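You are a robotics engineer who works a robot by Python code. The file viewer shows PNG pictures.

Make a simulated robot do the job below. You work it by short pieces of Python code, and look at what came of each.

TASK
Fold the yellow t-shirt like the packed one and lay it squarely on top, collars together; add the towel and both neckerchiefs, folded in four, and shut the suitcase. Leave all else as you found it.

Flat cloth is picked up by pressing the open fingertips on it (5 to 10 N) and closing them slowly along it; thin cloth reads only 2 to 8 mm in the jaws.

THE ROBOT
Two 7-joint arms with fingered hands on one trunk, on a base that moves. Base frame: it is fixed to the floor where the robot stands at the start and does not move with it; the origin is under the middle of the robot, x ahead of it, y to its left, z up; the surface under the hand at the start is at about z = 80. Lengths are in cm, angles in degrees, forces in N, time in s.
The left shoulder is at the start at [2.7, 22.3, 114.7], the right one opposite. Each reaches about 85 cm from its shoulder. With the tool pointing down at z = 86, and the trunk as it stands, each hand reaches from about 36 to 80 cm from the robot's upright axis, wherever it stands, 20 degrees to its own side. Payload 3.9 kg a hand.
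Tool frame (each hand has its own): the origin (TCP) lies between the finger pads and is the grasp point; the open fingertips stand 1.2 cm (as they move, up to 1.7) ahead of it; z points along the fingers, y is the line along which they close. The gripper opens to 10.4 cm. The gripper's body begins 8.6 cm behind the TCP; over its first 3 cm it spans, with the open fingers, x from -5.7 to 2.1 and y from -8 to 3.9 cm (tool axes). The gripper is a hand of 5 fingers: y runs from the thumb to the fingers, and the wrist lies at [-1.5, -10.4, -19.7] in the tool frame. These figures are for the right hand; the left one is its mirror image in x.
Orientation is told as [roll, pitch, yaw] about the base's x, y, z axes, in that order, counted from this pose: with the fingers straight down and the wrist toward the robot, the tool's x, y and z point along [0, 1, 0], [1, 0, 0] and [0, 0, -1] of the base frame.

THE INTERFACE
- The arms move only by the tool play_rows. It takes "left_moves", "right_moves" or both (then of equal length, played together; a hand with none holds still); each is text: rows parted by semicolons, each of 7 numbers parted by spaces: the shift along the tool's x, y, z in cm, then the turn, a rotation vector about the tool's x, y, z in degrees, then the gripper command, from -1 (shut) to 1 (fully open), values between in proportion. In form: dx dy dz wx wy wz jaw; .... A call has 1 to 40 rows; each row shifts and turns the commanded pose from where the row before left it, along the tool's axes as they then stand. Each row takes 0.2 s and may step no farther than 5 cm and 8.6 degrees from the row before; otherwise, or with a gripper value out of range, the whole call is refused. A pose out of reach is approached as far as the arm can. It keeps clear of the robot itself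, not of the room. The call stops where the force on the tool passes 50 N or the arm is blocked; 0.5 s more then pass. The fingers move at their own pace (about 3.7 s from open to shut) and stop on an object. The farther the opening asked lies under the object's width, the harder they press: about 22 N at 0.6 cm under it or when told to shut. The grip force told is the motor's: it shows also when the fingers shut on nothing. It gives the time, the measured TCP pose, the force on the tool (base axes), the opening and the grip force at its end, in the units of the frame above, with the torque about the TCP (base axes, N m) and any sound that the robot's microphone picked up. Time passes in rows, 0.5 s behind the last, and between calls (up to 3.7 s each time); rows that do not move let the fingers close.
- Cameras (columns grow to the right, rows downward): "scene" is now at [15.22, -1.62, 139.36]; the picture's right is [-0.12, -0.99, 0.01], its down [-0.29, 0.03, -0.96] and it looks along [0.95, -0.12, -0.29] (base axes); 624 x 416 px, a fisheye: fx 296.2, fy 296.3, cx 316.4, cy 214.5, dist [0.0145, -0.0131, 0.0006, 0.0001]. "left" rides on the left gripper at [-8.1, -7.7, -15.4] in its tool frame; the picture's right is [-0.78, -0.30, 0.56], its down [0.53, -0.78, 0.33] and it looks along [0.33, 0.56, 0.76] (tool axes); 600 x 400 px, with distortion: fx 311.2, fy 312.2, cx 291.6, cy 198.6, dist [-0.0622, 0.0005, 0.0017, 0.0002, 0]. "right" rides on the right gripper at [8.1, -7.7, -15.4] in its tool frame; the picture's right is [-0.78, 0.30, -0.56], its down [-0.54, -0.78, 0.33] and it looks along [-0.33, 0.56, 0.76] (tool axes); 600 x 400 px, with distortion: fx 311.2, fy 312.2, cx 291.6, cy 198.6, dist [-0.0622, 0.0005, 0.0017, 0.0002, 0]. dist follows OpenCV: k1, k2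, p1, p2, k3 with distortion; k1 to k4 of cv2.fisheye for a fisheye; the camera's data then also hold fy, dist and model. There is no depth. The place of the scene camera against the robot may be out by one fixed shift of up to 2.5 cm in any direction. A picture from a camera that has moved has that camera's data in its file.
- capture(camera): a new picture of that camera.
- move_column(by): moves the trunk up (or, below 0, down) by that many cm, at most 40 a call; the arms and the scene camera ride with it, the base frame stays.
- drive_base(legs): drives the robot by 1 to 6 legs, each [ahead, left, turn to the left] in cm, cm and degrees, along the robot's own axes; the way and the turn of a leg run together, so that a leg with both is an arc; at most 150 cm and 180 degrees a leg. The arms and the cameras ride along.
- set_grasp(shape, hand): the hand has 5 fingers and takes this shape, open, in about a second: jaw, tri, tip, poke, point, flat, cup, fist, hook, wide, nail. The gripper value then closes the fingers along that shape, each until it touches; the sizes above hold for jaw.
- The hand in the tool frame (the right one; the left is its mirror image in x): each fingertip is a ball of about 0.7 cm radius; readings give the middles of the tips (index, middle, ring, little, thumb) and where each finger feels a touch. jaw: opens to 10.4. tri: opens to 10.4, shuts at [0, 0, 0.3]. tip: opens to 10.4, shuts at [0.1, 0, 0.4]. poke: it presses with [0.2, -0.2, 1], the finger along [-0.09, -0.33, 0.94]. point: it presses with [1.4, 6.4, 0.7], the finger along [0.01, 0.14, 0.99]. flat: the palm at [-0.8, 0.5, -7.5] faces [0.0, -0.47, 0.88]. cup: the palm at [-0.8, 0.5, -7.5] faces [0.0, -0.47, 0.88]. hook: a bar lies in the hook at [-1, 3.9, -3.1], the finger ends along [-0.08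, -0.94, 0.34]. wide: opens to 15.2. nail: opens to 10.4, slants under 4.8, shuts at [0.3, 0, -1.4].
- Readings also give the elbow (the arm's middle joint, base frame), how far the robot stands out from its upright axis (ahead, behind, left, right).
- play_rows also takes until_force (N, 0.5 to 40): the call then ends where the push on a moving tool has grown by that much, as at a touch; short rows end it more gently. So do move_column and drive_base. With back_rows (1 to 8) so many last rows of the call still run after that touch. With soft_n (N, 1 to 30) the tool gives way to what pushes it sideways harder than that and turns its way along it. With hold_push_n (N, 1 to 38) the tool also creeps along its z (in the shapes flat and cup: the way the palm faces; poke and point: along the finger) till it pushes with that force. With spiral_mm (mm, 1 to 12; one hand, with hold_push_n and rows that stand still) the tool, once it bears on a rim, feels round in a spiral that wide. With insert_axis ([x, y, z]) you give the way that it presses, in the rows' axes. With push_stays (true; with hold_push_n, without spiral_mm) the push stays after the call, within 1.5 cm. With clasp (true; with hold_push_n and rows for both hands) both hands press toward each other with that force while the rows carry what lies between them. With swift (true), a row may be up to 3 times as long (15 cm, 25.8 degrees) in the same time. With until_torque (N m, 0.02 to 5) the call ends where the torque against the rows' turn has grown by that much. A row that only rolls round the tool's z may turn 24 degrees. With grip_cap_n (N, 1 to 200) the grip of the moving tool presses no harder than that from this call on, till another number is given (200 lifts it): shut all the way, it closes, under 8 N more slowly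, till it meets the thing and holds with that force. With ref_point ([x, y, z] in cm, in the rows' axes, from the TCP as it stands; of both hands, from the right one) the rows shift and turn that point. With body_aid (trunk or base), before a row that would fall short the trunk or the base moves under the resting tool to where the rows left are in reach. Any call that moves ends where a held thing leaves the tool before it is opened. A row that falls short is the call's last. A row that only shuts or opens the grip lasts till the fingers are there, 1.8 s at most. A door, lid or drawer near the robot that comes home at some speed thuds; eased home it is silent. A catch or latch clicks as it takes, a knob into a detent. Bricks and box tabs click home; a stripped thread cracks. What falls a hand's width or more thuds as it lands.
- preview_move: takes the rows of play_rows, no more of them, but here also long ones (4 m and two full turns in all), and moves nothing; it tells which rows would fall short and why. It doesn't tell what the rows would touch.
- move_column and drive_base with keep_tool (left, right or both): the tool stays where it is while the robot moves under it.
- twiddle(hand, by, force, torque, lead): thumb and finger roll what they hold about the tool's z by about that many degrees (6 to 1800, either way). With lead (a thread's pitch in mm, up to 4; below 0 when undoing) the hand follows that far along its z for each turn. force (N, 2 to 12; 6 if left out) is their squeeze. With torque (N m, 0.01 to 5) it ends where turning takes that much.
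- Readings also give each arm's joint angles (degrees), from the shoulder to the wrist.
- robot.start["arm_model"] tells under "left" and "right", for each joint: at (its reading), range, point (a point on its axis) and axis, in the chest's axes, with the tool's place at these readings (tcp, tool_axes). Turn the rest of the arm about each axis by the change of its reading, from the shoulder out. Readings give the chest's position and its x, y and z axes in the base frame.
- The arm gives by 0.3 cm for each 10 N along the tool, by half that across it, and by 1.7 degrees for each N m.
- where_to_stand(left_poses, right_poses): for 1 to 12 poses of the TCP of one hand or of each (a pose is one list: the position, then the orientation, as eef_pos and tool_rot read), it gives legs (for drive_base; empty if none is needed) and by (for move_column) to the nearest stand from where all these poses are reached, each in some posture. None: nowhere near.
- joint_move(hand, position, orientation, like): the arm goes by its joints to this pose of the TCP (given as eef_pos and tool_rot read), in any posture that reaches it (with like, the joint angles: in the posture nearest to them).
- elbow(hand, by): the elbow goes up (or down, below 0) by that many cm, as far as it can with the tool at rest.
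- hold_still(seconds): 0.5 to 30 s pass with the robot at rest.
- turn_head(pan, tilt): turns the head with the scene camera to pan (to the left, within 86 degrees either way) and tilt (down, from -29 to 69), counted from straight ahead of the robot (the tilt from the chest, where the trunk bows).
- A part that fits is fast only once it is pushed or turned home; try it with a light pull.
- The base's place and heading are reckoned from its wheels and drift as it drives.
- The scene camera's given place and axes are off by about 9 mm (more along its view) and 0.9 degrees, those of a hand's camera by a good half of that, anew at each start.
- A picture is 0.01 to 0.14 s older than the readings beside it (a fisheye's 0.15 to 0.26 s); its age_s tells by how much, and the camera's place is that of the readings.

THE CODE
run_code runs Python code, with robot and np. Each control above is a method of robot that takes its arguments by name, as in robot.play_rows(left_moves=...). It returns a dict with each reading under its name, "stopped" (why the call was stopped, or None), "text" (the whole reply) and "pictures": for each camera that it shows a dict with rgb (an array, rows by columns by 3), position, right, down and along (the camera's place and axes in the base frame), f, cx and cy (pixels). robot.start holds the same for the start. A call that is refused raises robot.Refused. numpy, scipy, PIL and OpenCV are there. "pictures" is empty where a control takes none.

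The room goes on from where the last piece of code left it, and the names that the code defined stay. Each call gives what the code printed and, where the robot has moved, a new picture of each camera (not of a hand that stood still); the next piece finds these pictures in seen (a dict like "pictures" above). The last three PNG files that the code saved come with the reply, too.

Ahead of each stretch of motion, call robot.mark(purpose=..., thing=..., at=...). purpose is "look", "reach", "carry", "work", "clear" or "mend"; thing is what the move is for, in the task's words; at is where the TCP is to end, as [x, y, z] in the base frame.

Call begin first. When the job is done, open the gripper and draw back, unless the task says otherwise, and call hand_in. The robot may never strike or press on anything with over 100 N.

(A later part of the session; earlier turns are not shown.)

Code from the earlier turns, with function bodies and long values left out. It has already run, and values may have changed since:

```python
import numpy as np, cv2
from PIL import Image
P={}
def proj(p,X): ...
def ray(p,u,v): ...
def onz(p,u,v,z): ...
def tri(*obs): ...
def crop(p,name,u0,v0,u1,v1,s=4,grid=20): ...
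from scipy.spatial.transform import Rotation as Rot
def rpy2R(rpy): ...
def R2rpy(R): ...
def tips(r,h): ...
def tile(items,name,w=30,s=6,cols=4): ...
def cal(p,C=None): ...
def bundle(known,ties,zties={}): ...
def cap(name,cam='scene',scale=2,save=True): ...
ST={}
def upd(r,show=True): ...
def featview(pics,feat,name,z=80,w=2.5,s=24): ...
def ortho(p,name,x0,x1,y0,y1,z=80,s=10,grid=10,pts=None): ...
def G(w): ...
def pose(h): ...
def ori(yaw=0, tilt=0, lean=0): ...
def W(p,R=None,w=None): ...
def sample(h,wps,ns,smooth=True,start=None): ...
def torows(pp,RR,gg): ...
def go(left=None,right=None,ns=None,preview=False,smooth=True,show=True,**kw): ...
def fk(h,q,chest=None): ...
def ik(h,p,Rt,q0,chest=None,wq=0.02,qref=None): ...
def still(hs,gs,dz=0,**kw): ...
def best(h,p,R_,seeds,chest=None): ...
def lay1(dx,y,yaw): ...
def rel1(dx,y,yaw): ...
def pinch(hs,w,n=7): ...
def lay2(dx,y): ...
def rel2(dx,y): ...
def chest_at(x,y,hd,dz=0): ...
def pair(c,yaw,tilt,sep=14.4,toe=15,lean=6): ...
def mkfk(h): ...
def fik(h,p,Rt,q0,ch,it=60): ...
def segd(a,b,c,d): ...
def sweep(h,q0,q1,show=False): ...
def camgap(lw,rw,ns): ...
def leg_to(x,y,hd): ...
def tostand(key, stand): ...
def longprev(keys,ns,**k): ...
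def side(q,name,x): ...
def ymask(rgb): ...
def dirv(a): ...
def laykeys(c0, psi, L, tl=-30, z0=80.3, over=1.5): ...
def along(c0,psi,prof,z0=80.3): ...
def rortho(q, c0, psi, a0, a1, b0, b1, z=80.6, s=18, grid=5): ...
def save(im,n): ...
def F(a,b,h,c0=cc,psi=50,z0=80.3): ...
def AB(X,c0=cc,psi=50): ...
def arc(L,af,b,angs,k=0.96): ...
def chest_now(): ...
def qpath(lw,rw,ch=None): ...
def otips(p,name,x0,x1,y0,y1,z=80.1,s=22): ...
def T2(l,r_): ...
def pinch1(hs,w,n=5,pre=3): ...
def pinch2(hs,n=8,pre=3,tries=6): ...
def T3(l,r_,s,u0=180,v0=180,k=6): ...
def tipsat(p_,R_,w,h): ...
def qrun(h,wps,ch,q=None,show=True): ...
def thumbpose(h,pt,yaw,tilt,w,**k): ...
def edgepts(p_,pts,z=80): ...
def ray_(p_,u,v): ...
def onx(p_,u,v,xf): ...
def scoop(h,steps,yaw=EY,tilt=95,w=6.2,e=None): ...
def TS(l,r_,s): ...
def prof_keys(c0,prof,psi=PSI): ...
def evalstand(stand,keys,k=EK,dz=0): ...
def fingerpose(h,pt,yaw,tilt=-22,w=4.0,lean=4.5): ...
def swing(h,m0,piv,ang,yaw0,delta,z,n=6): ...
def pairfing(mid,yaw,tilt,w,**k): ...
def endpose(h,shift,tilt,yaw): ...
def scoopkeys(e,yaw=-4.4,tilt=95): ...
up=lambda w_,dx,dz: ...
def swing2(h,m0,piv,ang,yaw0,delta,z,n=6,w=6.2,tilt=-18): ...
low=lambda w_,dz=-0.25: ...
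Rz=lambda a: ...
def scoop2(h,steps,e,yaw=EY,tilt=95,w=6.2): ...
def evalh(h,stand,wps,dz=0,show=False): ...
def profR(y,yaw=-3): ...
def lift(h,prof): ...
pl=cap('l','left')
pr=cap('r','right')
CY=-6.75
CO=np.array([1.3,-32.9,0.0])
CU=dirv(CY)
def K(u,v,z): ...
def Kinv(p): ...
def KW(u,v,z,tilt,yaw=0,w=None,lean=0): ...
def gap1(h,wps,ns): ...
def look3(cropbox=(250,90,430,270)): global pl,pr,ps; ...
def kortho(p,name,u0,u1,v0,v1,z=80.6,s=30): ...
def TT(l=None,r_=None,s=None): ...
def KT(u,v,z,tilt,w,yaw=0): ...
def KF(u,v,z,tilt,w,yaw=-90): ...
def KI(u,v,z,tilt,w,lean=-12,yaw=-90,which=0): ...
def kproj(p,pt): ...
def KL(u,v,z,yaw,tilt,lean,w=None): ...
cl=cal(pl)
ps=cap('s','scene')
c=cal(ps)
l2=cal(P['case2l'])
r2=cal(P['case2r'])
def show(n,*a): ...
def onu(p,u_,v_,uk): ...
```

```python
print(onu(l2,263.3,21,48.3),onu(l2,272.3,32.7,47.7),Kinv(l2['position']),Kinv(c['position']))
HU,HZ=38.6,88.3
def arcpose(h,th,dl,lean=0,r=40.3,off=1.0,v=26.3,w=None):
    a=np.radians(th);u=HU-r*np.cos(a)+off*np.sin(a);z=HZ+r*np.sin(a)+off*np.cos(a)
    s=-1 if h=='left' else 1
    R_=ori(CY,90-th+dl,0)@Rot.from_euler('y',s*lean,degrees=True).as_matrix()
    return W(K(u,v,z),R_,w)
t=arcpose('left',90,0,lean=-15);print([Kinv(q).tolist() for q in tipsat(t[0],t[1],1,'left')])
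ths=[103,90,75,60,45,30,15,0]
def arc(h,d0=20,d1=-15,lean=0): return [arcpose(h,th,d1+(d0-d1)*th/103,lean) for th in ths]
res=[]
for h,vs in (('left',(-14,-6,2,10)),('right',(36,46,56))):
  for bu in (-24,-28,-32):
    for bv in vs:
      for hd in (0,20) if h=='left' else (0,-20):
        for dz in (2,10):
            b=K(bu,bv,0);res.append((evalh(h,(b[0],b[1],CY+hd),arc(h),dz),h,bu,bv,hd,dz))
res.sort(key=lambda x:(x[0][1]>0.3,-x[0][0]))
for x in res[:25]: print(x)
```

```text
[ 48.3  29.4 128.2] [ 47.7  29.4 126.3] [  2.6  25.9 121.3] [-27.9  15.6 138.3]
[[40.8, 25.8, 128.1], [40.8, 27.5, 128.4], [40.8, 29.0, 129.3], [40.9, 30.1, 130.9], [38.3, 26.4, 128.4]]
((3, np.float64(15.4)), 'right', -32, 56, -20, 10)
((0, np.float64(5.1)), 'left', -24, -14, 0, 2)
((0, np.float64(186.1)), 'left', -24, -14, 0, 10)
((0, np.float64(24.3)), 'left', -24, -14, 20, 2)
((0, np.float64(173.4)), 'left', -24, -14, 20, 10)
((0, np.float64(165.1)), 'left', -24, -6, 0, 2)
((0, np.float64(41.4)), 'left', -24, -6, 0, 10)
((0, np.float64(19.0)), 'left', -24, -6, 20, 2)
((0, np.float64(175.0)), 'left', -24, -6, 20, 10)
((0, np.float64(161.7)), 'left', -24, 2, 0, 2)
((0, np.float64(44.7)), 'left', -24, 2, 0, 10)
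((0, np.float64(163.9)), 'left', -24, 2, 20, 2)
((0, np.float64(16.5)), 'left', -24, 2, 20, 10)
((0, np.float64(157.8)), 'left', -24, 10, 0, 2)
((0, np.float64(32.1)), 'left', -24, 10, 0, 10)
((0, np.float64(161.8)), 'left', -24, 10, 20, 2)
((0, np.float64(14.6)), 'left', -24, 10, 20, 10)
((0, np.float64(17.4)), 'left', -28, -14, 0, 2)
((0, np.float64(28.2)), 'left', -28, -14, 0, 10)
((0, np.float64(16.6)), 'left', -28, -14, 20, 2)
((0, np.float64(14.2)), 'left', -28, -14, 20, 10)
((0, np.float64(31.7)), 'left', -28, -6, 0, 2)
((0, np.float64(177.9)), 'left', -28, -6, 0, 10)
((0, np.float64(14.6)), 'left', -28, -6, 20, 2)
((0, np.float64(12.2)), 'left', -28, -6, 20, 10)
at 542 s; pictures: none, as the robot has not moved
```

```python
def scan(h,bu,bv,hd,dz,wps,q0,show=False):
    b=K(bu,bv,0);ch=chest_at(b[0],b[1],CY+hd,dz);q=np.array(q0,float);out=[]
    for p_,R_,_ in wps:
        q,e,m,Pj=fik(h,p_,R_,q,ch,it=50);out.append(int(m) if e<0.3 else -1)
        if show: print(Kinv(p_),q.round(0),round(e,2),round(m),'elb',Kinv(Pj[3]))
    return out
q0=[75,35,-45,110,25,-85,50]
ths=[103,90,80,70,60,50,40,30,20,10,0]
for bu in (-22,-26,-32,-40,-46,-52):
  for bv in (4,14):
    for dz in (0,6,12):
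        A=arc('left',22,-12)
        i0=5 if bu>-35 else 7
        a=scan('left',bu,bv,3,dz,A[i0::-1],q0)[::-1]+scan('left',bu,bv,3,dz,A[i0:],q0)[1:]
        print(bu,bv,dz,a)
print(ths)
```

```text
-22 4 0 [-1, 38, 36, 25, 6, -1, -1, -1, -1, -1, 15]
-22 4 6 [36, 39, 35, 17, -1, -1, -1, -1, -1, 9, 23]
-22 4 12 [44, 39, 31, 11, -1, -1, -1, -1, 2, 21, 23]
-22 14 0 [-1, 39, 36, 27, 8, -1, -1, -1, -1, -1, -1]
-22 14 6 [28, 42, 38, 19, 1, -1, -1, -1, -1, -1, -1]
-22 14 12 [33, 28, 13, -1, -1, -1, -1, -1, 5, 24, 26]
-26 4 0 [-1, 40, 38, 32, 12, -1, -1, -1, -1, -1, 16]
-26 4 6 [-1, 41, 37, 25, 5, -1, -1, -1, -1, 9, 26]
-26 4 12 [22, 41, 37, 19, 1, -1, -1, -1, 2, 21, 27]
-26 14 0 [-1, 39, 39, 34, 14, -1, -1, -1, -1, -1, -1]
-26 14 6 [-1, 44, 41, 27, 8, -1, -1, -1, -1, -1, -1]
-26 14 12 [12, 42, 35, 21, 4, -1, -1, -1, 5, 23, 30]
-32 4 0 [-1, 30, 40, 36, 23, 4, -1, -1, -1, -1, 18]
-32 4 6 [-1, 43, 40, 36, 17, 0, -1, -1, -1, 11, 31]
-32 4 12 [-1, 46, 41, 32, 13, -1, -1, -1, 5, 23, 32]
-32 14 0 [-1, 25, 43, 38, 25, 6, -1, -1, -1, 2, 20]
-32 14 6 [-1, 34, 42, 36, 19, 2, -1, -1, -1, 13, 33]
-32 14 12 [-1, 37, 39, 30, 15, 1, -1, -1, 8, 25, 34]
-40 4 0 [-1, -1, 40, 41, 37, 19, 3, -1, -1, 6, 23]
-40 4 6 [-1, -1, 45, 42, 33, 15, 3, -1, 3, 17, 36]
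-40 4 12 [-1, -1, 48, 45, 30, 14, 5, 4, 13, 29, 34]
-40 14 0 [-1, -1, 30, 37, 28, 20, 6, -1, -1, 9, 26]
-40 14 6 [-1, -1, 34, 36, 28, 17, 5, 1, 6, 19, 38]
-40 14 12 [-1, -1, 37, 36, 31, 16, 7, 7, 15, 31, 38]
-46 4 0 [-1, -1, -1, 47, 44, 31, 15, 6, 6, 14, 30]
-46 4 6 [-1, -1, 13, 50, 46, 28, 15, 9, 12, 24, 40]
-46 4 12 [-1, -1, 33, 52, 44, 27, 17, 14, 21, 35, 32]
-46 14 0 [-1, -1, -1, 36, 37, 31, 18, 8, 8, 17, 32]
-46 14 6 [-1, -1, -1, 39, 38, 30, 17, 11, 15, 26, 44]
-46 14 12 [-1, -1, 25, 40, 41, 29, 19, 17, 23, 37, 41]
-52 4 0 [-1, -1, -1, 30, 51, 45, 28, 18, 17, 24, 39]
-52 4 6 [-1, -1, -1, 40, 54, 42, 28, 21, 23, 33, 37]
-52 4 12 [-1, -1, -1, 43, 56, 41, 29, 26, 31, 44, 29]
-52 14 0 [-1, -1, -1, 23, 40, 41, 30, 20, 19, 26, 41]
-52 14 6 [-1, -1, -1, 30, 42, 44, 30, 23, 25, 35, 49]
-52 14 12 [-1, -1, -1, 33, 43, 43, 31, 28, 33, 46, 40]
[103, 90, 80, 70, 60, 50, 40, 30, 20, 10, 0]
at 542 s; pictures: none, as the robot has not moved
```

```python
for bu in (-16,-19,-22,-25,-46,-50,-54):
  for bv in (15,):
    for dz in (4,8,12):
        A=arc('left',8,-14,lean=0)
        i0=2 if bu>-35 else 5
        a=scan('left',bu,bv,3,dz,A[i0::-1],q0)[::-1]+scan('left',bu,bv,3,dz,A[i0:],q0)[1:]
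        print(bu,bv,dz,a)
print(ths)
scan('left',-19,15,3,10,A[:5],q0,True);scan('left',-50,15,3,10,A[3:],q0,True)
```

```text
-16 15 4 [22, 31, 26, 21, 2, -1, -1, -1, -1, -1, -1]
-16 15 8 [30, 33, 26, 15, -1, -1, -1, -1, -1, -1, -1]
-16 15 12 [34, 34, 26, 11, -1, -1, -1, -1, -1, -1, -1]
-19 15 4 [-1, 32, 26, 25, 6, -1, -1, -1, -1, -1, -1]
-19 15 8 [7, 33, 26, 20, 1, -1, -1, -1, -1, -1, -1]
-19 15 12 [25, 34, 26, 16, -1, -1, -1, -1, -1, -1, -1]
-22 15 4 [-1, 32, 26, 30, 10, -1, -1, -1, -1, -1, -1]
-22 15 8 [-1, 33, 26, 26, 6, -1, -1, -1, -1, -1, -1]
-22 15 12 [-1, 34, 26, 21, 2, -1, -1, -1, -1, -1, -1]
-25 15 4 [-1, 32, 26, 30, 15, -1, -1, -1, -1, -1, -1]
-25 15 8 [-1, 33, 26, 30, 11, -1, -1, -1, -1, -1, -1]
-25 15 12 [-1, 35, 26, 27, 8, -1, -1, -1, -1, -1, -1]
-46 15 4 [-1, -1, -1, 33, 36, 30, 19, 10, 11, 21, 39]
-46 15 8 [-1, -1, -1, 35, 37, 31, 19, 12, 16, 28, 43]
-46 15 12 [-1, -1, -1, 37, 38, 32, 20, 16, 21, 35, 41]
-50 15 4 [-1, -1, -1, 22, 40, 35, 27, 18, 18, 27, 44]
-50 15 8 [-1, -1, -1, 27, 42, 37, 27, 20, 22, 33, 45]
-50 15 12 [-1, -1, -1, 30, 42, 40, 28, 23, 27, 41, 43]
-54 15 4 [-1, -1, -1, -1, 35, 42, 36, 26, 25, 33, 48]
-54 15 8 [-1, -1, -1, -1, 37, 44, 36, 28, 29, 40, 47]
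-54 15 12 [-1, -1, -1, -1, 38, 45, 37, 31, 34, 47, 42]
[103, 90, 80, 70, 60, 50, 40, 30, 20, 10, 0]
[ 48.6  26.3 127.3] [110.  -2. -59.  23.  57. -86.  19.] 0.0 21 elb [ 13.7  35.9 135. ]
[ 39.6  26.3 128.6] [113.  24. -78.  79.  71. -87.  51.] 0.0 28 elb [ 10.8  50.2 135.4]
[ 32.6  26.3 128.2] [122.  34. -88. 104.  71. -83.  69.] 0.0 32 elb [  6.5  55.1 138.4]
[ 25.8  26.3 126.5] [129.  39. -93. 126.  66. -84.  86.] 0.0 18 elb [  3.3  57.6 140. ]
[ 19.3  26.3 123.7] [135.  39. -99. 144.  59. -89. 105.] 0.29 0 elb [  1.6  57.4 142.2]
[ 25.8  26.3 126.5] [ 99.   5. -57.  41.  39. -64.  30.] 0.0 28 elb [-15.9  39.9 128.8]
[ 19.3  26.3 123.7] [ 90.  21. -64.  79.  31. -70.  51.] 0.0 44 elb [-17.7  48.7 123.8]
[ 13.5  26.3 119.8] [ 83.  30. -68. 102.  18. -74.  65.] 0.0 41 elb [-20.2  53.4 120.3]
[  8.4  26.3 115. ] [ 74.  35. -73. 116.  -0. -77.  76.] 0.0 28 elb [-22.8  55.8 115.9]
[  4.2  26.3 109.3] [ 60.  37. -76. 122. -24. -77.  82.] 0.0 22 elb [-26.5  56.7 109.9]
[  1.1  26.3 103. ] [ 44.  37. -77. 119. -50. -73.  90.] 0.0 25 elb [-31.4  56.4 104.2]
[-0.9 26.3 96.3] [ 31.  34. -76. 107. -74. -71. 105.] 0.0 37 elb [-35.7  54.7 100. ]
[-1.7 26.3 89.3] [ 24.  27. -74.  86. -95. -73. 123.] 0.0 42 elb [-38.1  51.   96.7]
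at 542 s; pictures: none, as the robot has not moved
```

```python
s2=cal(P['case2'])
print('leg foot',[Kinv(onz(s2,u/2,v/2,0)).tolist() for u,v in [(708,722),(727,729)]],'leg2',[Kinv(onz(s2,u/2,v/2,0)).tolist() for u,v in [(815,700),(828,711)]])
print('table corner',Kinv(onz(s2,860/2,610/2,80)),Kinv(onz(s2,400/2,583/2,80)),'table2',Kinv(onz(s2,985/2,576/2,80)))
b=ST['robot x, y, heading'];print('base',Kinv([b[0],b[1],0]))
for z in (20,25,30): print(z,[(Kinv(onz(s2,u/2,v/2,z))-Kinv([b[0],b[1],0])).round(1).tolist() for u,v in [(630,747),(560,762),(493,830),(705,768),(765,830)]])
print(robot.start['stands out'],robot.start['robot x, y, heading'] if 'robot x, y, heading' in robot.start else '')
Image.fromarray(P['s0']['rgb']).resize((1248,832)).save('st.png')
for h,bvs in (('left',(24,28)),('right',(30,36,42))):
 for bu in (-15,-18,-21):
  for bv in bvs:
    for hd in ((3,-10) if h=='left' else (3,12)):
        A=arc(h,8,-14,lean=0)
        a=scan(h,bu,bv,hd,11.5,A[2::-1],q0)[::-1]+scan(h,bu,bv,hd,11.5,A[2:5],q0)[1:]
        print(h,bu,bv,hd,a)
```

```text
leg foot [[-5.4, -1.9, 0.0], [-7.1, -6.2, 0.0]] leg2 [[-0.5, -26.9, 0.0], [-3.3, -29.9, 0.0]]
table corner [-8.4 -8.1 80. ] [-8.  39.4 80. ] table2 [ -5.  -24.3  80. ]
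base [-40.4  14.    0. ]
20 [[26.0, 1.0, 20.0], [22.0, 13.8, 20.0], [7.3, 24.9, 20.0], [22.3, -13.1, 20.0], [10.0, -24.4, 20.0]]
25 [[25.3, 1.0, 25.0], [21.6, 13.2, 25.0], [7.4, 23.8, 25.0], [21.8, -12.5, 25.0], [10.1, -23.4, 25.0]]
30 [[24.7, 0.9, 30.0], [21.1, 12.6, 30.0], [7.6, 22.8, 30.0], [21.3, -11.9, 30.0], [10.1, -22.3, 30.0]]
[56.0, 39.0, 45.0, 52.0] [-0.04, 0.23, 0.2]
left -15 24 3 [21, 34, 27, 18, 3]
left -15 24 -10 [32, 31, 24, 10, -1]
left -15 28 3 [13, 32, 27, 23, 9]
left -15 28 -10 [32, 31, 25, 16, 3]
left -18 24 3 [7, 34, 27, 23, 7]
left -18 24 -10 [33, 31, 24, 14, 0]
left -18 28 3 [-1, 29, 27, 28, 12]
left -18 28 -10 [32, 32, 25, 20, 6]
left -21 24 3 [-1, 32, 26, 28, 11]
left -21 24 -10 [33, 32, 24, 19, 3]
left -21 28 3 [-1, 26, 26, 30, 16]
left -21 28 -10 [23, 32, 24, 24, 9]
right -15 30 3 [34, 33, 26, 13, -1]
right -15 30 12 [32, 30, 23, 8, -1]
right -15 36 3 [34, 32, 25, 7, -1]
right -15 36 12 [32, 29, 20, 2, -1]
right -15 42 3 [33, 31, 23, 4, -1]
right -15 42 12 [31, 27, 17, -1, -1]
right -18 30 3 [28, 33, 26, 18, 2]
right -18 30 12 [33, 31, 24, 12, -1]
right -18 36 3 [34, 33, 25, 12, -1]
right -18 36 12 [32, 30, 22, 6, -1]
right -18 42 3 [34, 32, 24, 9, -1]
right -18 42 12 [32, 28, 20, 3, -1]
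right -21 30 3 [7, 33, 25, 22, 6]
right -21 30 12 [33, 31, 23, 16, 0]
right -21 36 3 [27, 33, 25, 17, -1]
right -21 36 12 [33, 30, 22, 11, -1]
right -21 42 3 [33, 32, 25, 14, -1]
right -21 42 12 [32, 29, 21, 7, -1]
at 542 s; pictures: st.png
```

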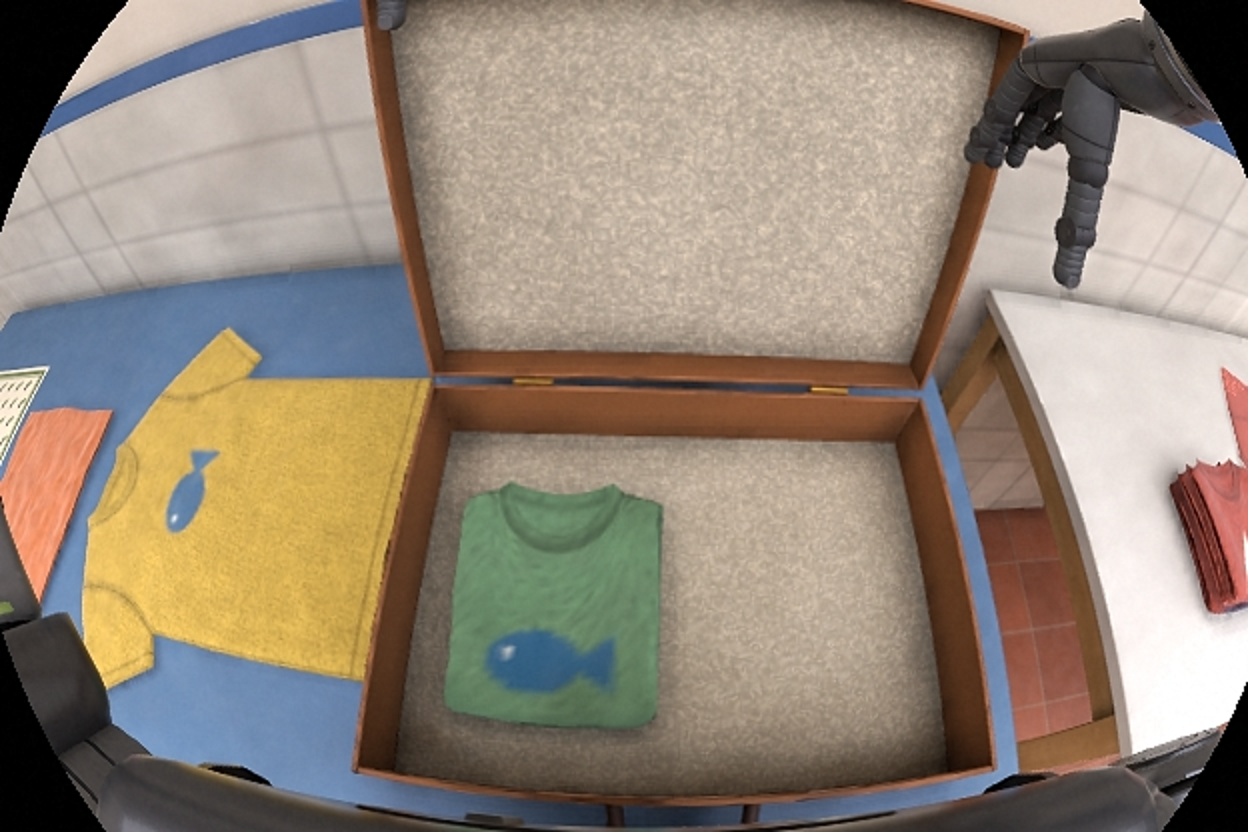

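```python
lw=[KL(14,21,107,-22,-3,0,4.5),KL(18.2,26.6,122.5,12.85,6,0,4.5)];ns=[6,7]
qpath(lw,None)
r=go(lw,None,ns,preview=True)
b=K(-20,27,0);leg=leg_to(b[0],b[1],CY-10);print(leg)
if 'every row is in reach' in r['text']:
    robot.mark(purpose='reach',thing='suitcase lid',at=[float(v) for v in K(40,26.3,134).round(1)])
    r=go(lw,None,ns)
    r=upd(robot.move_column(by=11.5))
```

```text
left [ 17.7 -13.7 107. ] [103.  27. -82.  90.  78. -76.  40.] 0.0 39.0 elb [ -3.  19. 120.]
left [ 22.5  -8.6 122.5] [128.  21. -95.  74.  81. -85.  62.] 0.0 30.0 elb [ -6.  16. 132.]
every row is in reach
left fingertips at the last pose, as now bent (base frame): [[24.7, -9.0, 122.4], [24.5, -7.3, 122.4], [24.3, -5.6, 122.7], [24.4, -4.2, 124.0], [20.2, -8.9, 122.0]]
[19.6, 14.3, -12.8]
t 545.3 stopped: None | base [-37.21, -14.22, -3.9] trunk [-26.4, 12.7]
  left [22.37, -8.64, 122.55] [-0.1, -6.0, 6.1] F [0.1, -0.2, 0.3] w 4.53 g 0.2 elb [-3.3, 15.0, 126.7] q [114.6, 19.8, -73.4, 74.0, 64.0, -97.9, 57.9]
  right [2.97, -45.25, 102.06] [-0.1, -9.7, 18.4] F [0.2, -0.1, 0.1] w 4.95 g 0.0 elb [-32.3, -69.2, 112.2] q [56.7, 80.8, -39.4, 129.7, 74.7, -62.0, 27.1]
  > left joints allow a turn about the tool's z of: [100.0, -70.0]
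t 547.3 stopped: None | base [-37.21, -14.22, -3.9] trunk [-37.9, 1.2]
  left [22.47, -8.66, 133.97] [-0.1, -6.1, 6.0] F [-0.3, 0.3, 0.4] w 4.53 g 0.1 elb [-2.4, 10.2, 131.8] q [96.8, 10.6, -46.6, 70.0, 37.7, -108.7, 44.8]
  right [3.02, -45.29, 113.53] [-0.1, -9.7, 18.4] F [0.1, 0.2, 0.0] w 4.95 g 0.0 elb [-31.9, -68.4, 120.9] q [44.7, 74.3, -28.6, 126.6, 72.2, -67.3, 24.2]
at 547 s; pictures: scene, right, left
```

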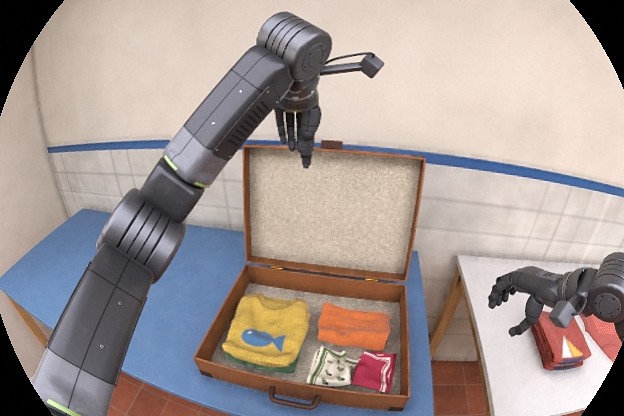

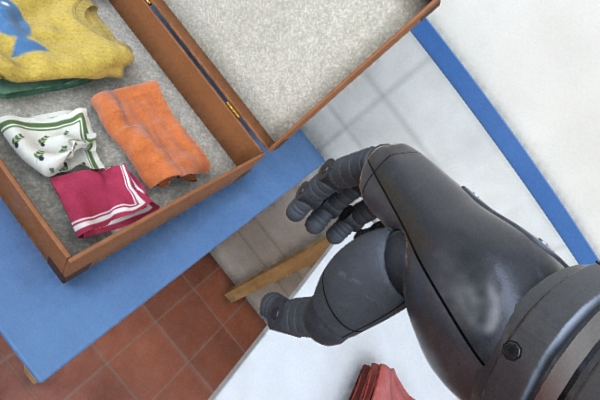

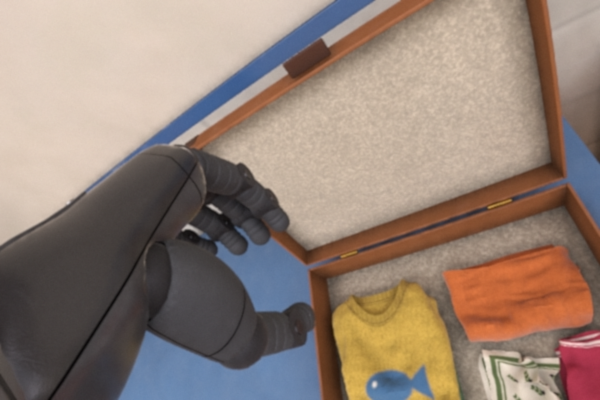

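```python
pl=cap('tabA','left');crop(pl,'l',250,10,370,110,8)
ortho(cal(pl),'o',0,48,-38,24,z=84.5,s=16,grid=5)
```

```text
at 547 s; pictures: tabA.png, l.png, o.png
```

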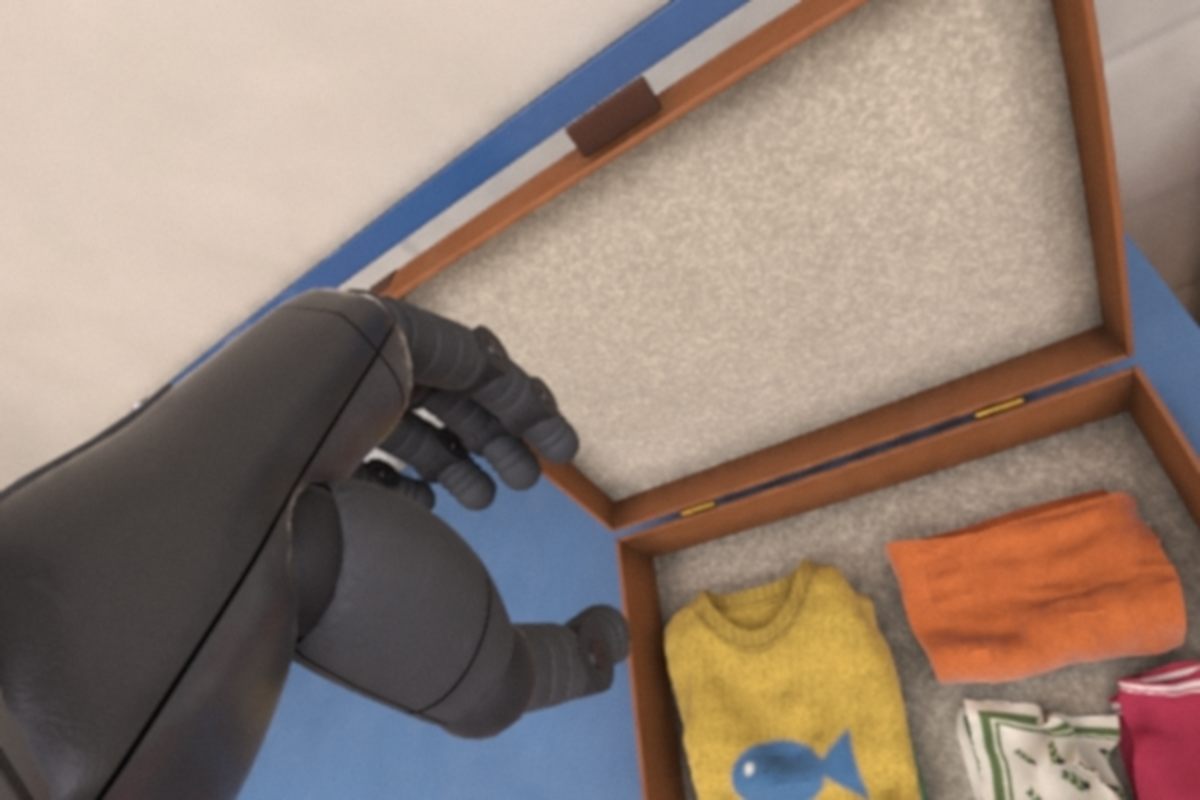

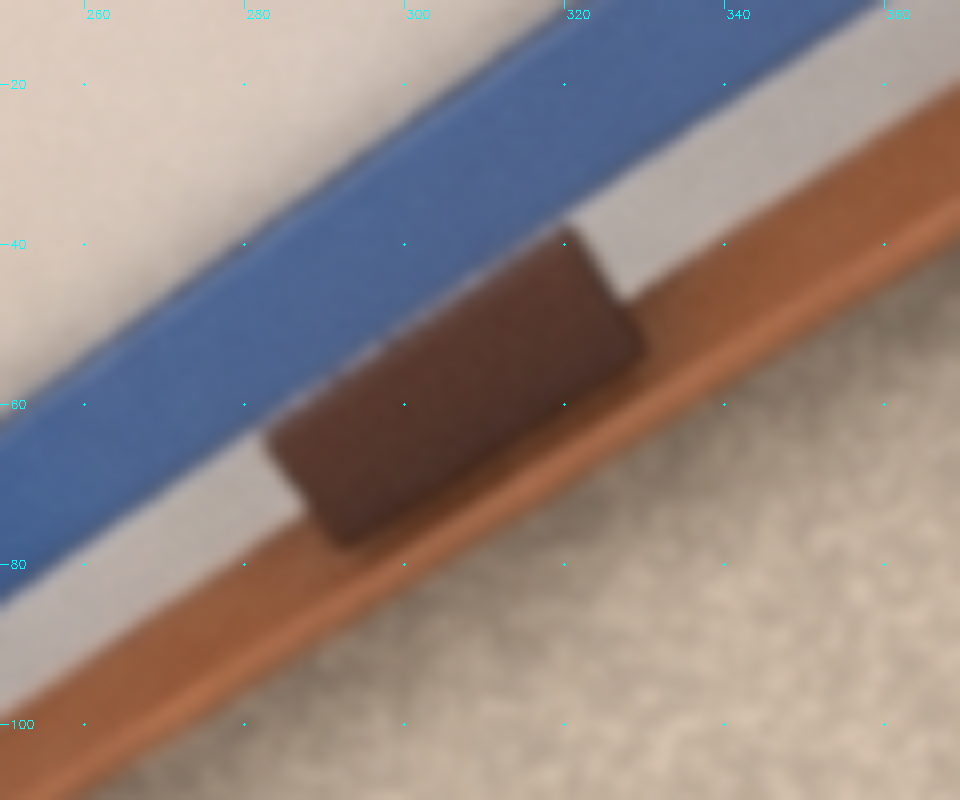

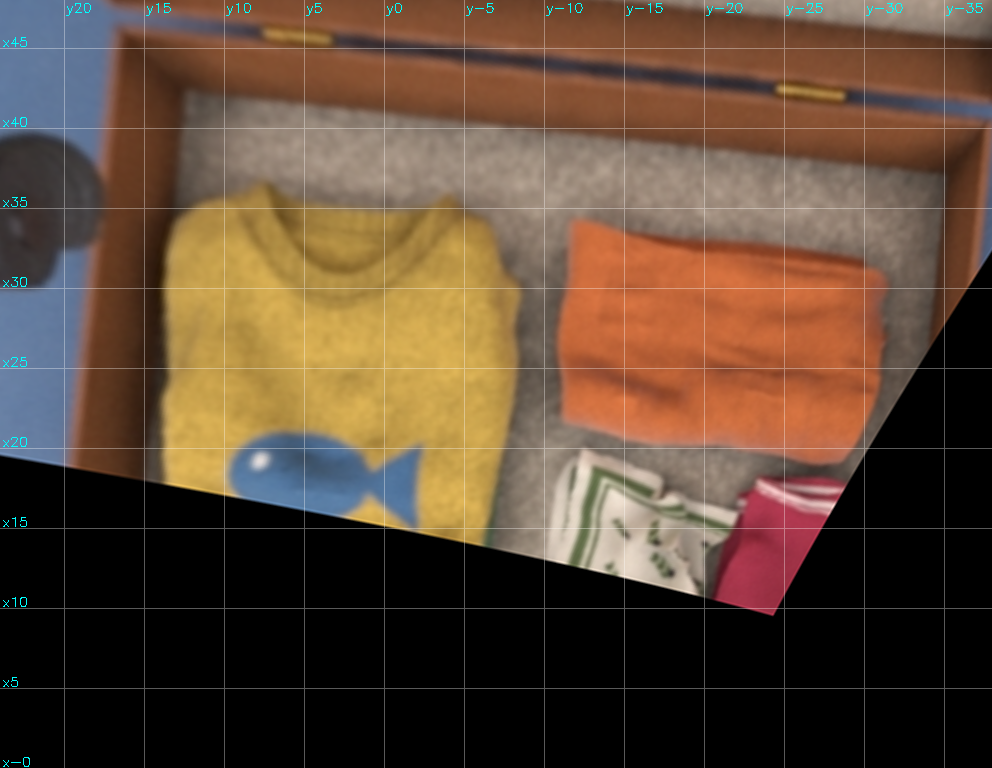

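```python
la=cal(P['tabA'])
show('tab top L',(c,320,78.3),(l2,263.3,21),(la,283.5,65.3))
show('tab top R',(c,343.6,79.5),(la,321.5,38.8))
show('tab base L',(c,320,87),(la,292,78.5));show('tab base R',(c,343,88),(la,330.7,53.3))
show('hinge R',(r2,145/2,441/2),(l2,1132/2,396/2),(la,1000/2,408/2))
print('hinge L',Kinv(onz(la,697/2,510/2,88.3)),Kinv(onz(la,1000/2,408/2,88.3)),'table back',Kinv(onz(s2,778/2,208/2,80)))
print('rim edge',[onu(la,*q,47.6).tolist() for q in [(300,79),(340,53.5),(260,105)]])
b=K(-20,27,0);leg=leg_to(b[0],b[1],CY-10);print(leg)
robot.mark(purpose='reach',thing='suitcase lid',at=[float(v) for v in K(40,26.3,134).round(1)])
r=upd(robot.drive_base(legs=[leg]))
pl=cap('tabB','left');ps=cap('s','scene');print(Kinv(pose('left')[0]),Kinv(pose('right')[0]))
```

```text
tab top L [ 47.5  29.3 128.1] 0.9
tab top R [ 47.2  23.3 128.2] 0.8
tab base L [ 46.8  29.2 126.1] 0.7
tab base R [ 47.   23.4 126.1] 0.5
hinge R [38.2 11.1 88.5] 1.9
hinge L [37.7 41.7 88.3] [38.1 11.3 88.3] table back [66.8 -7.7 80. ]
rim edge [[47.6, 28.8, 124.9], [47.6, 22.6, 124.9], [47.6, 35.8, 124.9]]
[19.6, 14.3, -12.8]
t 549.8 stopped: None | base [-14.91, -3.79, -17.2] trunk [-38.0, 1.2]
  left [44.32, -11.57, 134.06] [-0.1, -6.1, -6.9] F [-0.5, 0.3, -0.4] w 4.53 g 0.2 elb [24.3, 12.4, 131.9] q [97.0, 10.6, -46.6, 70.0, 37.8, -108.8, 44.8]
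  right [17.21, -42.87, 113.58] [-0.1, -9.7, 5.5] F [-0.3, -0.2, -0.1] w 4.95 g 0.0 elb [-22.0, -57.6, 120.9] q [44.7, 74.3, -28.6, 126.7, 72.2, -67.3, 24.3]
[ 40.2  26.2 134.1] [ 17.   -8.  113.6]
at 550 s; pictures: scene, right, left, tabB.png, s.png
```

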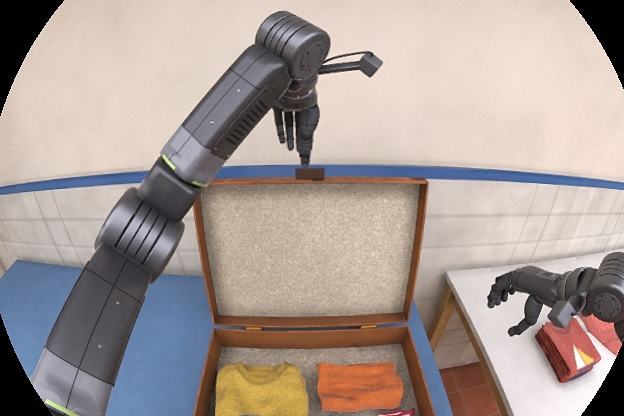

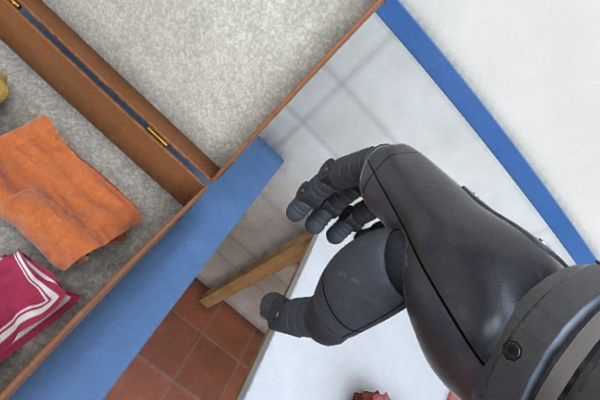

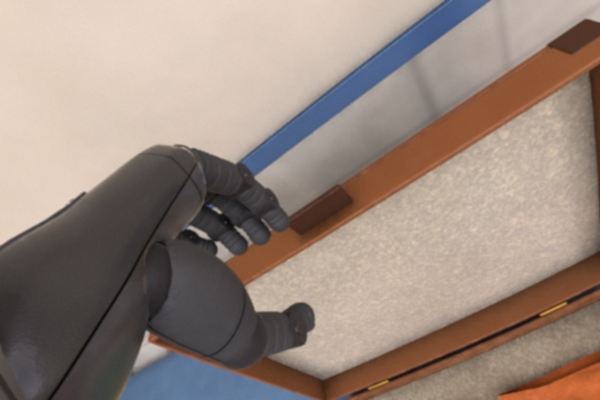

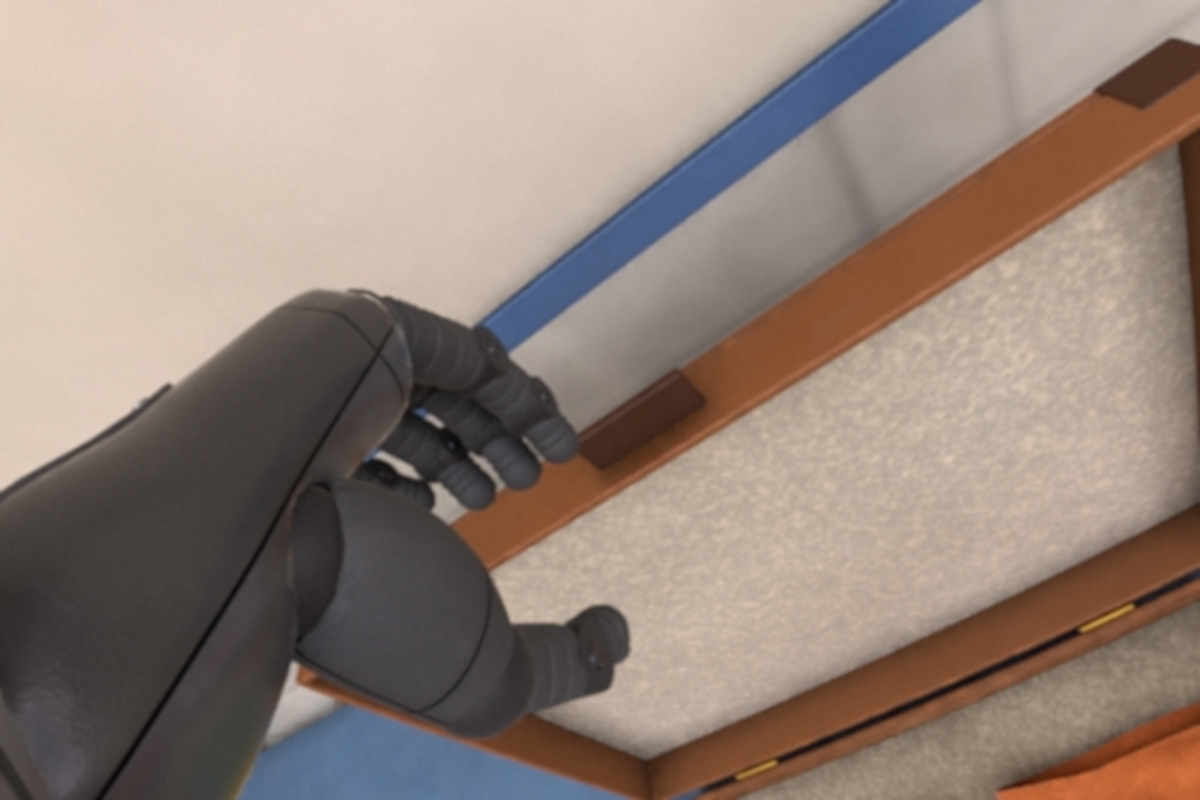

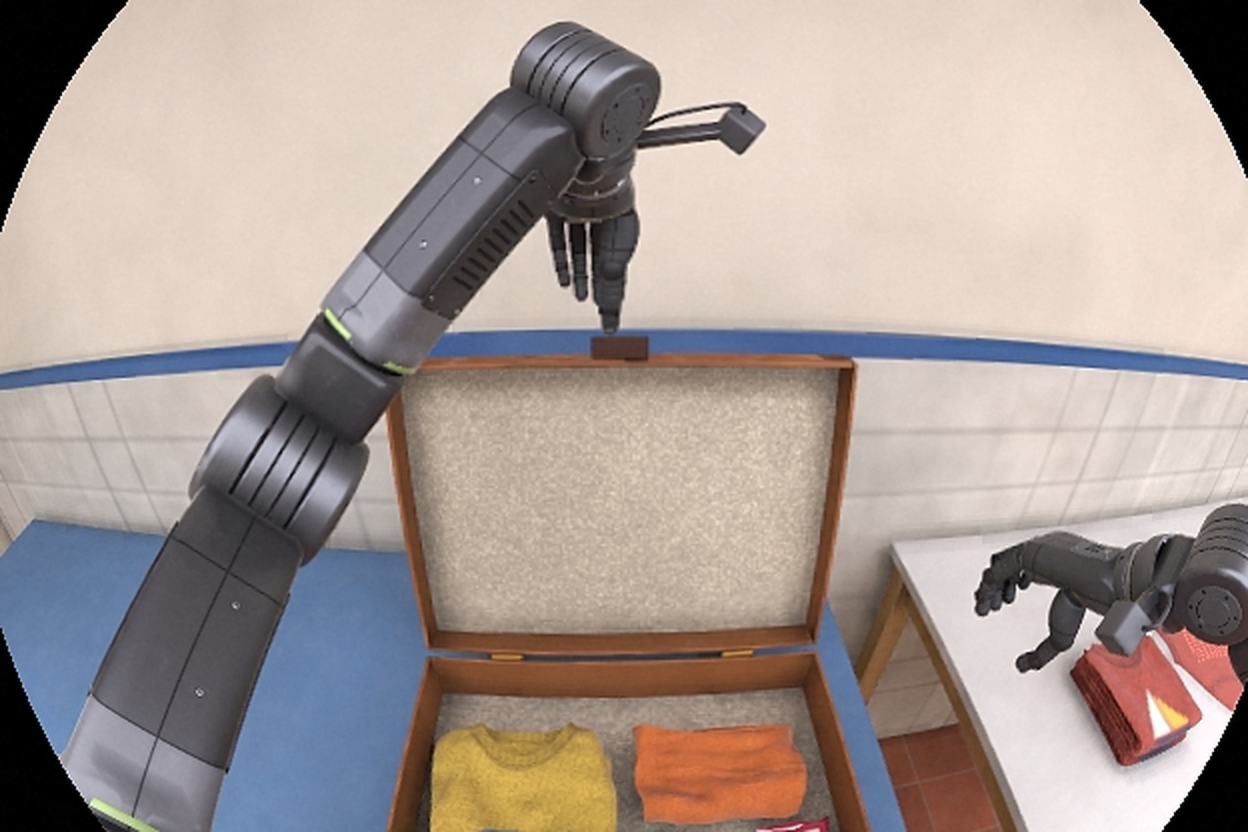

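```python
lb=cal(P['tabB']);c2=cal(ps);pr=cap('r','right',save=False);rb=cal(pr)
crop(P['tabB'],'l',270,160,370,260,9)
print('base corners',[Kinv(onz(lb,u/2,v/2,126.1)).tolist() for u,v in [(602,470),(706,402)]])
print('top corners',[Kinv(onz(lb,u/2,v/2,128.2)).tolist() for u,v in [(681,375),(677,369),(580,440)]])
print('rim edge',[Kinv(onz(lb,u/2,v/2,126.3)).tolist() for u,v in [(620,487),(800,372),(1000,245)]],'back edge',[Kinv(onz(lb,u/2,v/2,125.3)).tolist() for u,v in [(800,288),(1000,157)]])
print('hinges',[Kinv(onz(lb,u/2,v/2,88.4)).tolist() for u,v in [(757,771),(1107,617)]],Kinv(onz(rb,157,136.5,88.4)),[Kinv(onz(c2,u/2,v/2,88.4)).tolist() for u,v in [(507,657),(737,653)]])
show('tab base R',(c2,648/2,360/2),(lb,706/2,402/2));show('tab base L',(c2,592/2,359/2),(lb,602/2,470/2))
show('hinge R',(c2,737/2,653/2),(lb,1107/2,617/2),(rb,157,136.5))
```

```text
base corners [[47.2, 28.3, 126.1], [47.2, 22.6, 126.1]]
top corners [[47.5, 22.6, 128.2], [47.9, 22.7, 128.2], [47.6, 27.9, 128.2]]
rim edge [[45.7, 27.6, 126.3], [45.9, 18.7, 126.3], [45.9, 10.3, 126.3]] back edge [[50.2, 16.7, 125.3], [50.1, 7.4, 125.3]]
hinges [[37.9, 40.8, 88.4], [38.1, 10.5, 88.4]] [38.  10.5 88.4] [[38.0, 40.7, 88.4], [37.9, 10.6, 88.4]]
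tab base R [ 47.6  22.6 125.5] 1.6
tab base L [ 47.4  28.4 125.8] 0.4
hinge R [38.1 10.5 88.2] 0.4
at 550 s; pictures: l.png
```

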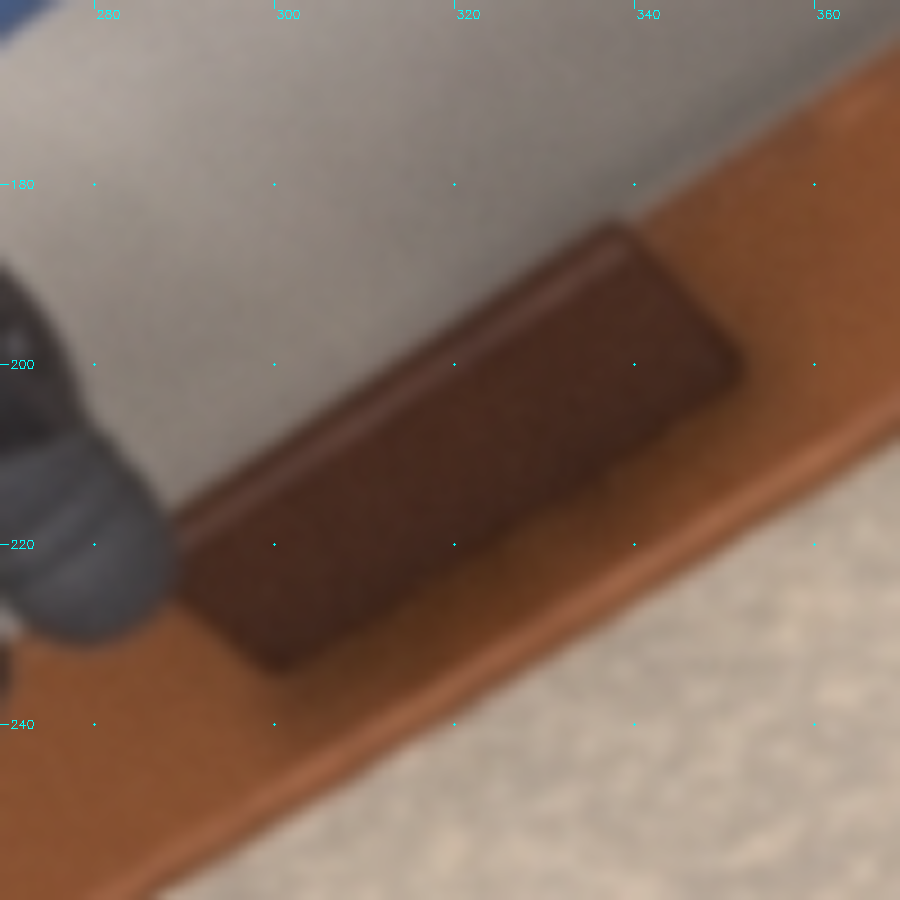

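```python
HU,HZ=38.0,88.3;RT,OF,VT=40.2,1.55,24.7
def AP(th,dl,r=None,w=None,off=None): return arcpose('left',th,dl,0,RT if r is None else r,OF if off is None else off,VT,w)
lw=[KL(45,25.2,133,0,1,0,3.8),AP(102,8,43.6,3.6),AP(102,8,RT,3.6)];ns=[4,4,6]
for w_ in lw: print(Kinv(w_[0]))
qpath(lw+[AP(t,d) for t,d in [(95,6),(88,4),(80,3),(73,2)]],None)
r=go(lw,None,ns,preview=True)
if 'every row is in reach' in r['text']:
    robot.mark(purpose='reach',thing='suitcase lid',at=[float(v) for v in lw[-1][0].round(1)])
    r=go(lw,None,ns)
    pl=cap('l','left');ps=cap('s','scene',save=False);crop(ps,'s',260,120,360,210,9);crop(pl,'l2',230,180,380,340,6)
```

```text
[ 45.   25.2 133. ]
[ 48.6  24.7 130.6]
[ 47.9  24.7 127.3]
left [ 49.  -13.2 133. ] [110.   9. -73.  46.  63. -91.  43.] 0.0 24.0 elb [ 22.  11. 138.]
left [ 52.4 -14.1 130.6] [111.  -4. -77.  15.  68. -84.  29.] 0.71 13.0 elb [ 20.   4. 139.]
left [ 51.7 -14.  127.3] [109.   3. -85.  31.  74. -83.  37.] 0.0 26.0 elb [ 22.   8. 137.]
left [ 47.  -13.4 128.2] [115.  15. -94.  61.  78. -82.  56.] 0.0 33.0 elb [ 22.  15. 140.]
left [ 42.1 -12.9 128.5] [121.  21. -99.  81.  78. -81.  70.] 0.0 34.0 elb [ 21.  19. 142.]
left [ 36.5 -12.2 128.2] [ 127.   24. -102.  100.   73.  -83.   85.] 0.0 32.0 elb [ 20.  21. 145.]
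left [ 31.7 -11.6 127.2] [ 131.   25. -105.  113.   70.  -85.   99.] 0.0 30.0 elb [ 18.  22. 146.]
left hand would fall short: row 8 (row 8: the arm is stretched; short by 0.6 cm and 1.0 degrees; another posture of the arm reaches the last pose; with body_aid the robot looks for a place from which the rows are in reach)
left fingertips at the last pose, as now bent (base frame): [[54.7, -15.0, 126.7], [54.9, -13.3, 126.7], [55.1, -11.6, 127.1], [55.5, -10.1, 128.2], [48.8, -13.6, 127.2]]
at 550 s; pictures: scene
```

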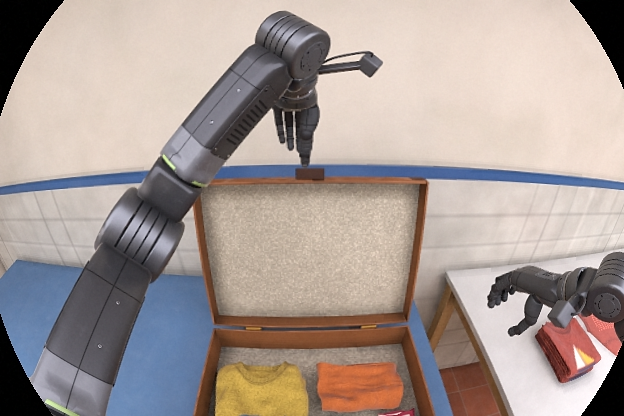

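```python
lw=[KL(44.5,25.2,132.2,0,5,0,3.8),KL(47.5,24.8,130.0,0,3,0,3.6),AP(102,10,RT,3.6)];ns=[4,4,6]
r=go(lw,None,ns,preview=True)
if 'every row is in reach' in r['text']:
    robot.mark(purpose='reach',thing='suitcase lid',at=[float(v) for v in lw[-1][0].round(1)])
    r=go(lw,None,ns)
    pl=cap('l','left');ps=cap('s','scene',save=False);crop(ps,'s',260,120,360,210,9);crop(pl,'l2',230,180,380,340,6)
    print([Kinv(t).tolist() for t in tips(ST,'left')])
```

```text
every row is in reach
left fingertips at the last pose, as now bent (base frame): [[54.6, -14.9, 126.8], [54.8, -13.2, 126.8], [55.1, -11.6, 127.2], [55.5, -10.1, 128.4], [48.8, -13.5, 127.1]]
t 553.0 stopped: None | base [-14.93, -3.8, -17.2] trunk [-38.0, 1.2]
  left [51.79, -13.99, 127.28] [0.1, 1.9, -6.8] F [0.1, 0.3, 0.6] w 3.59 g 0.1 elb [22.9, 7.6, 133.3] q [99.7, 2.2, -53.0, 37.1, 42.0, -91.7, 35.1]
  right [17.24, -42.89, 113.57] [-0.1, -9.7, 5.5] F [0.2, -0.1, -0.2] w 4.95 g 0.1 elb [-22.0, -57.6, 120.8] q [44.8, 74.1, -28.7, 126.7, 72.1, -67.4, 24.4]
  > left joints allow a turn about the tool's z of: [50.0, -20.0]
[[50.4, 24.1, 126.8], [50.4, 25.8, 126.8], [50.6, 27.5, 127.2], [50.8, 29.0, 128.4], [45.3, 24.7, 127.0]]
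at 553 s; pictures: scene, left, l.png, s.png, l2.png
```

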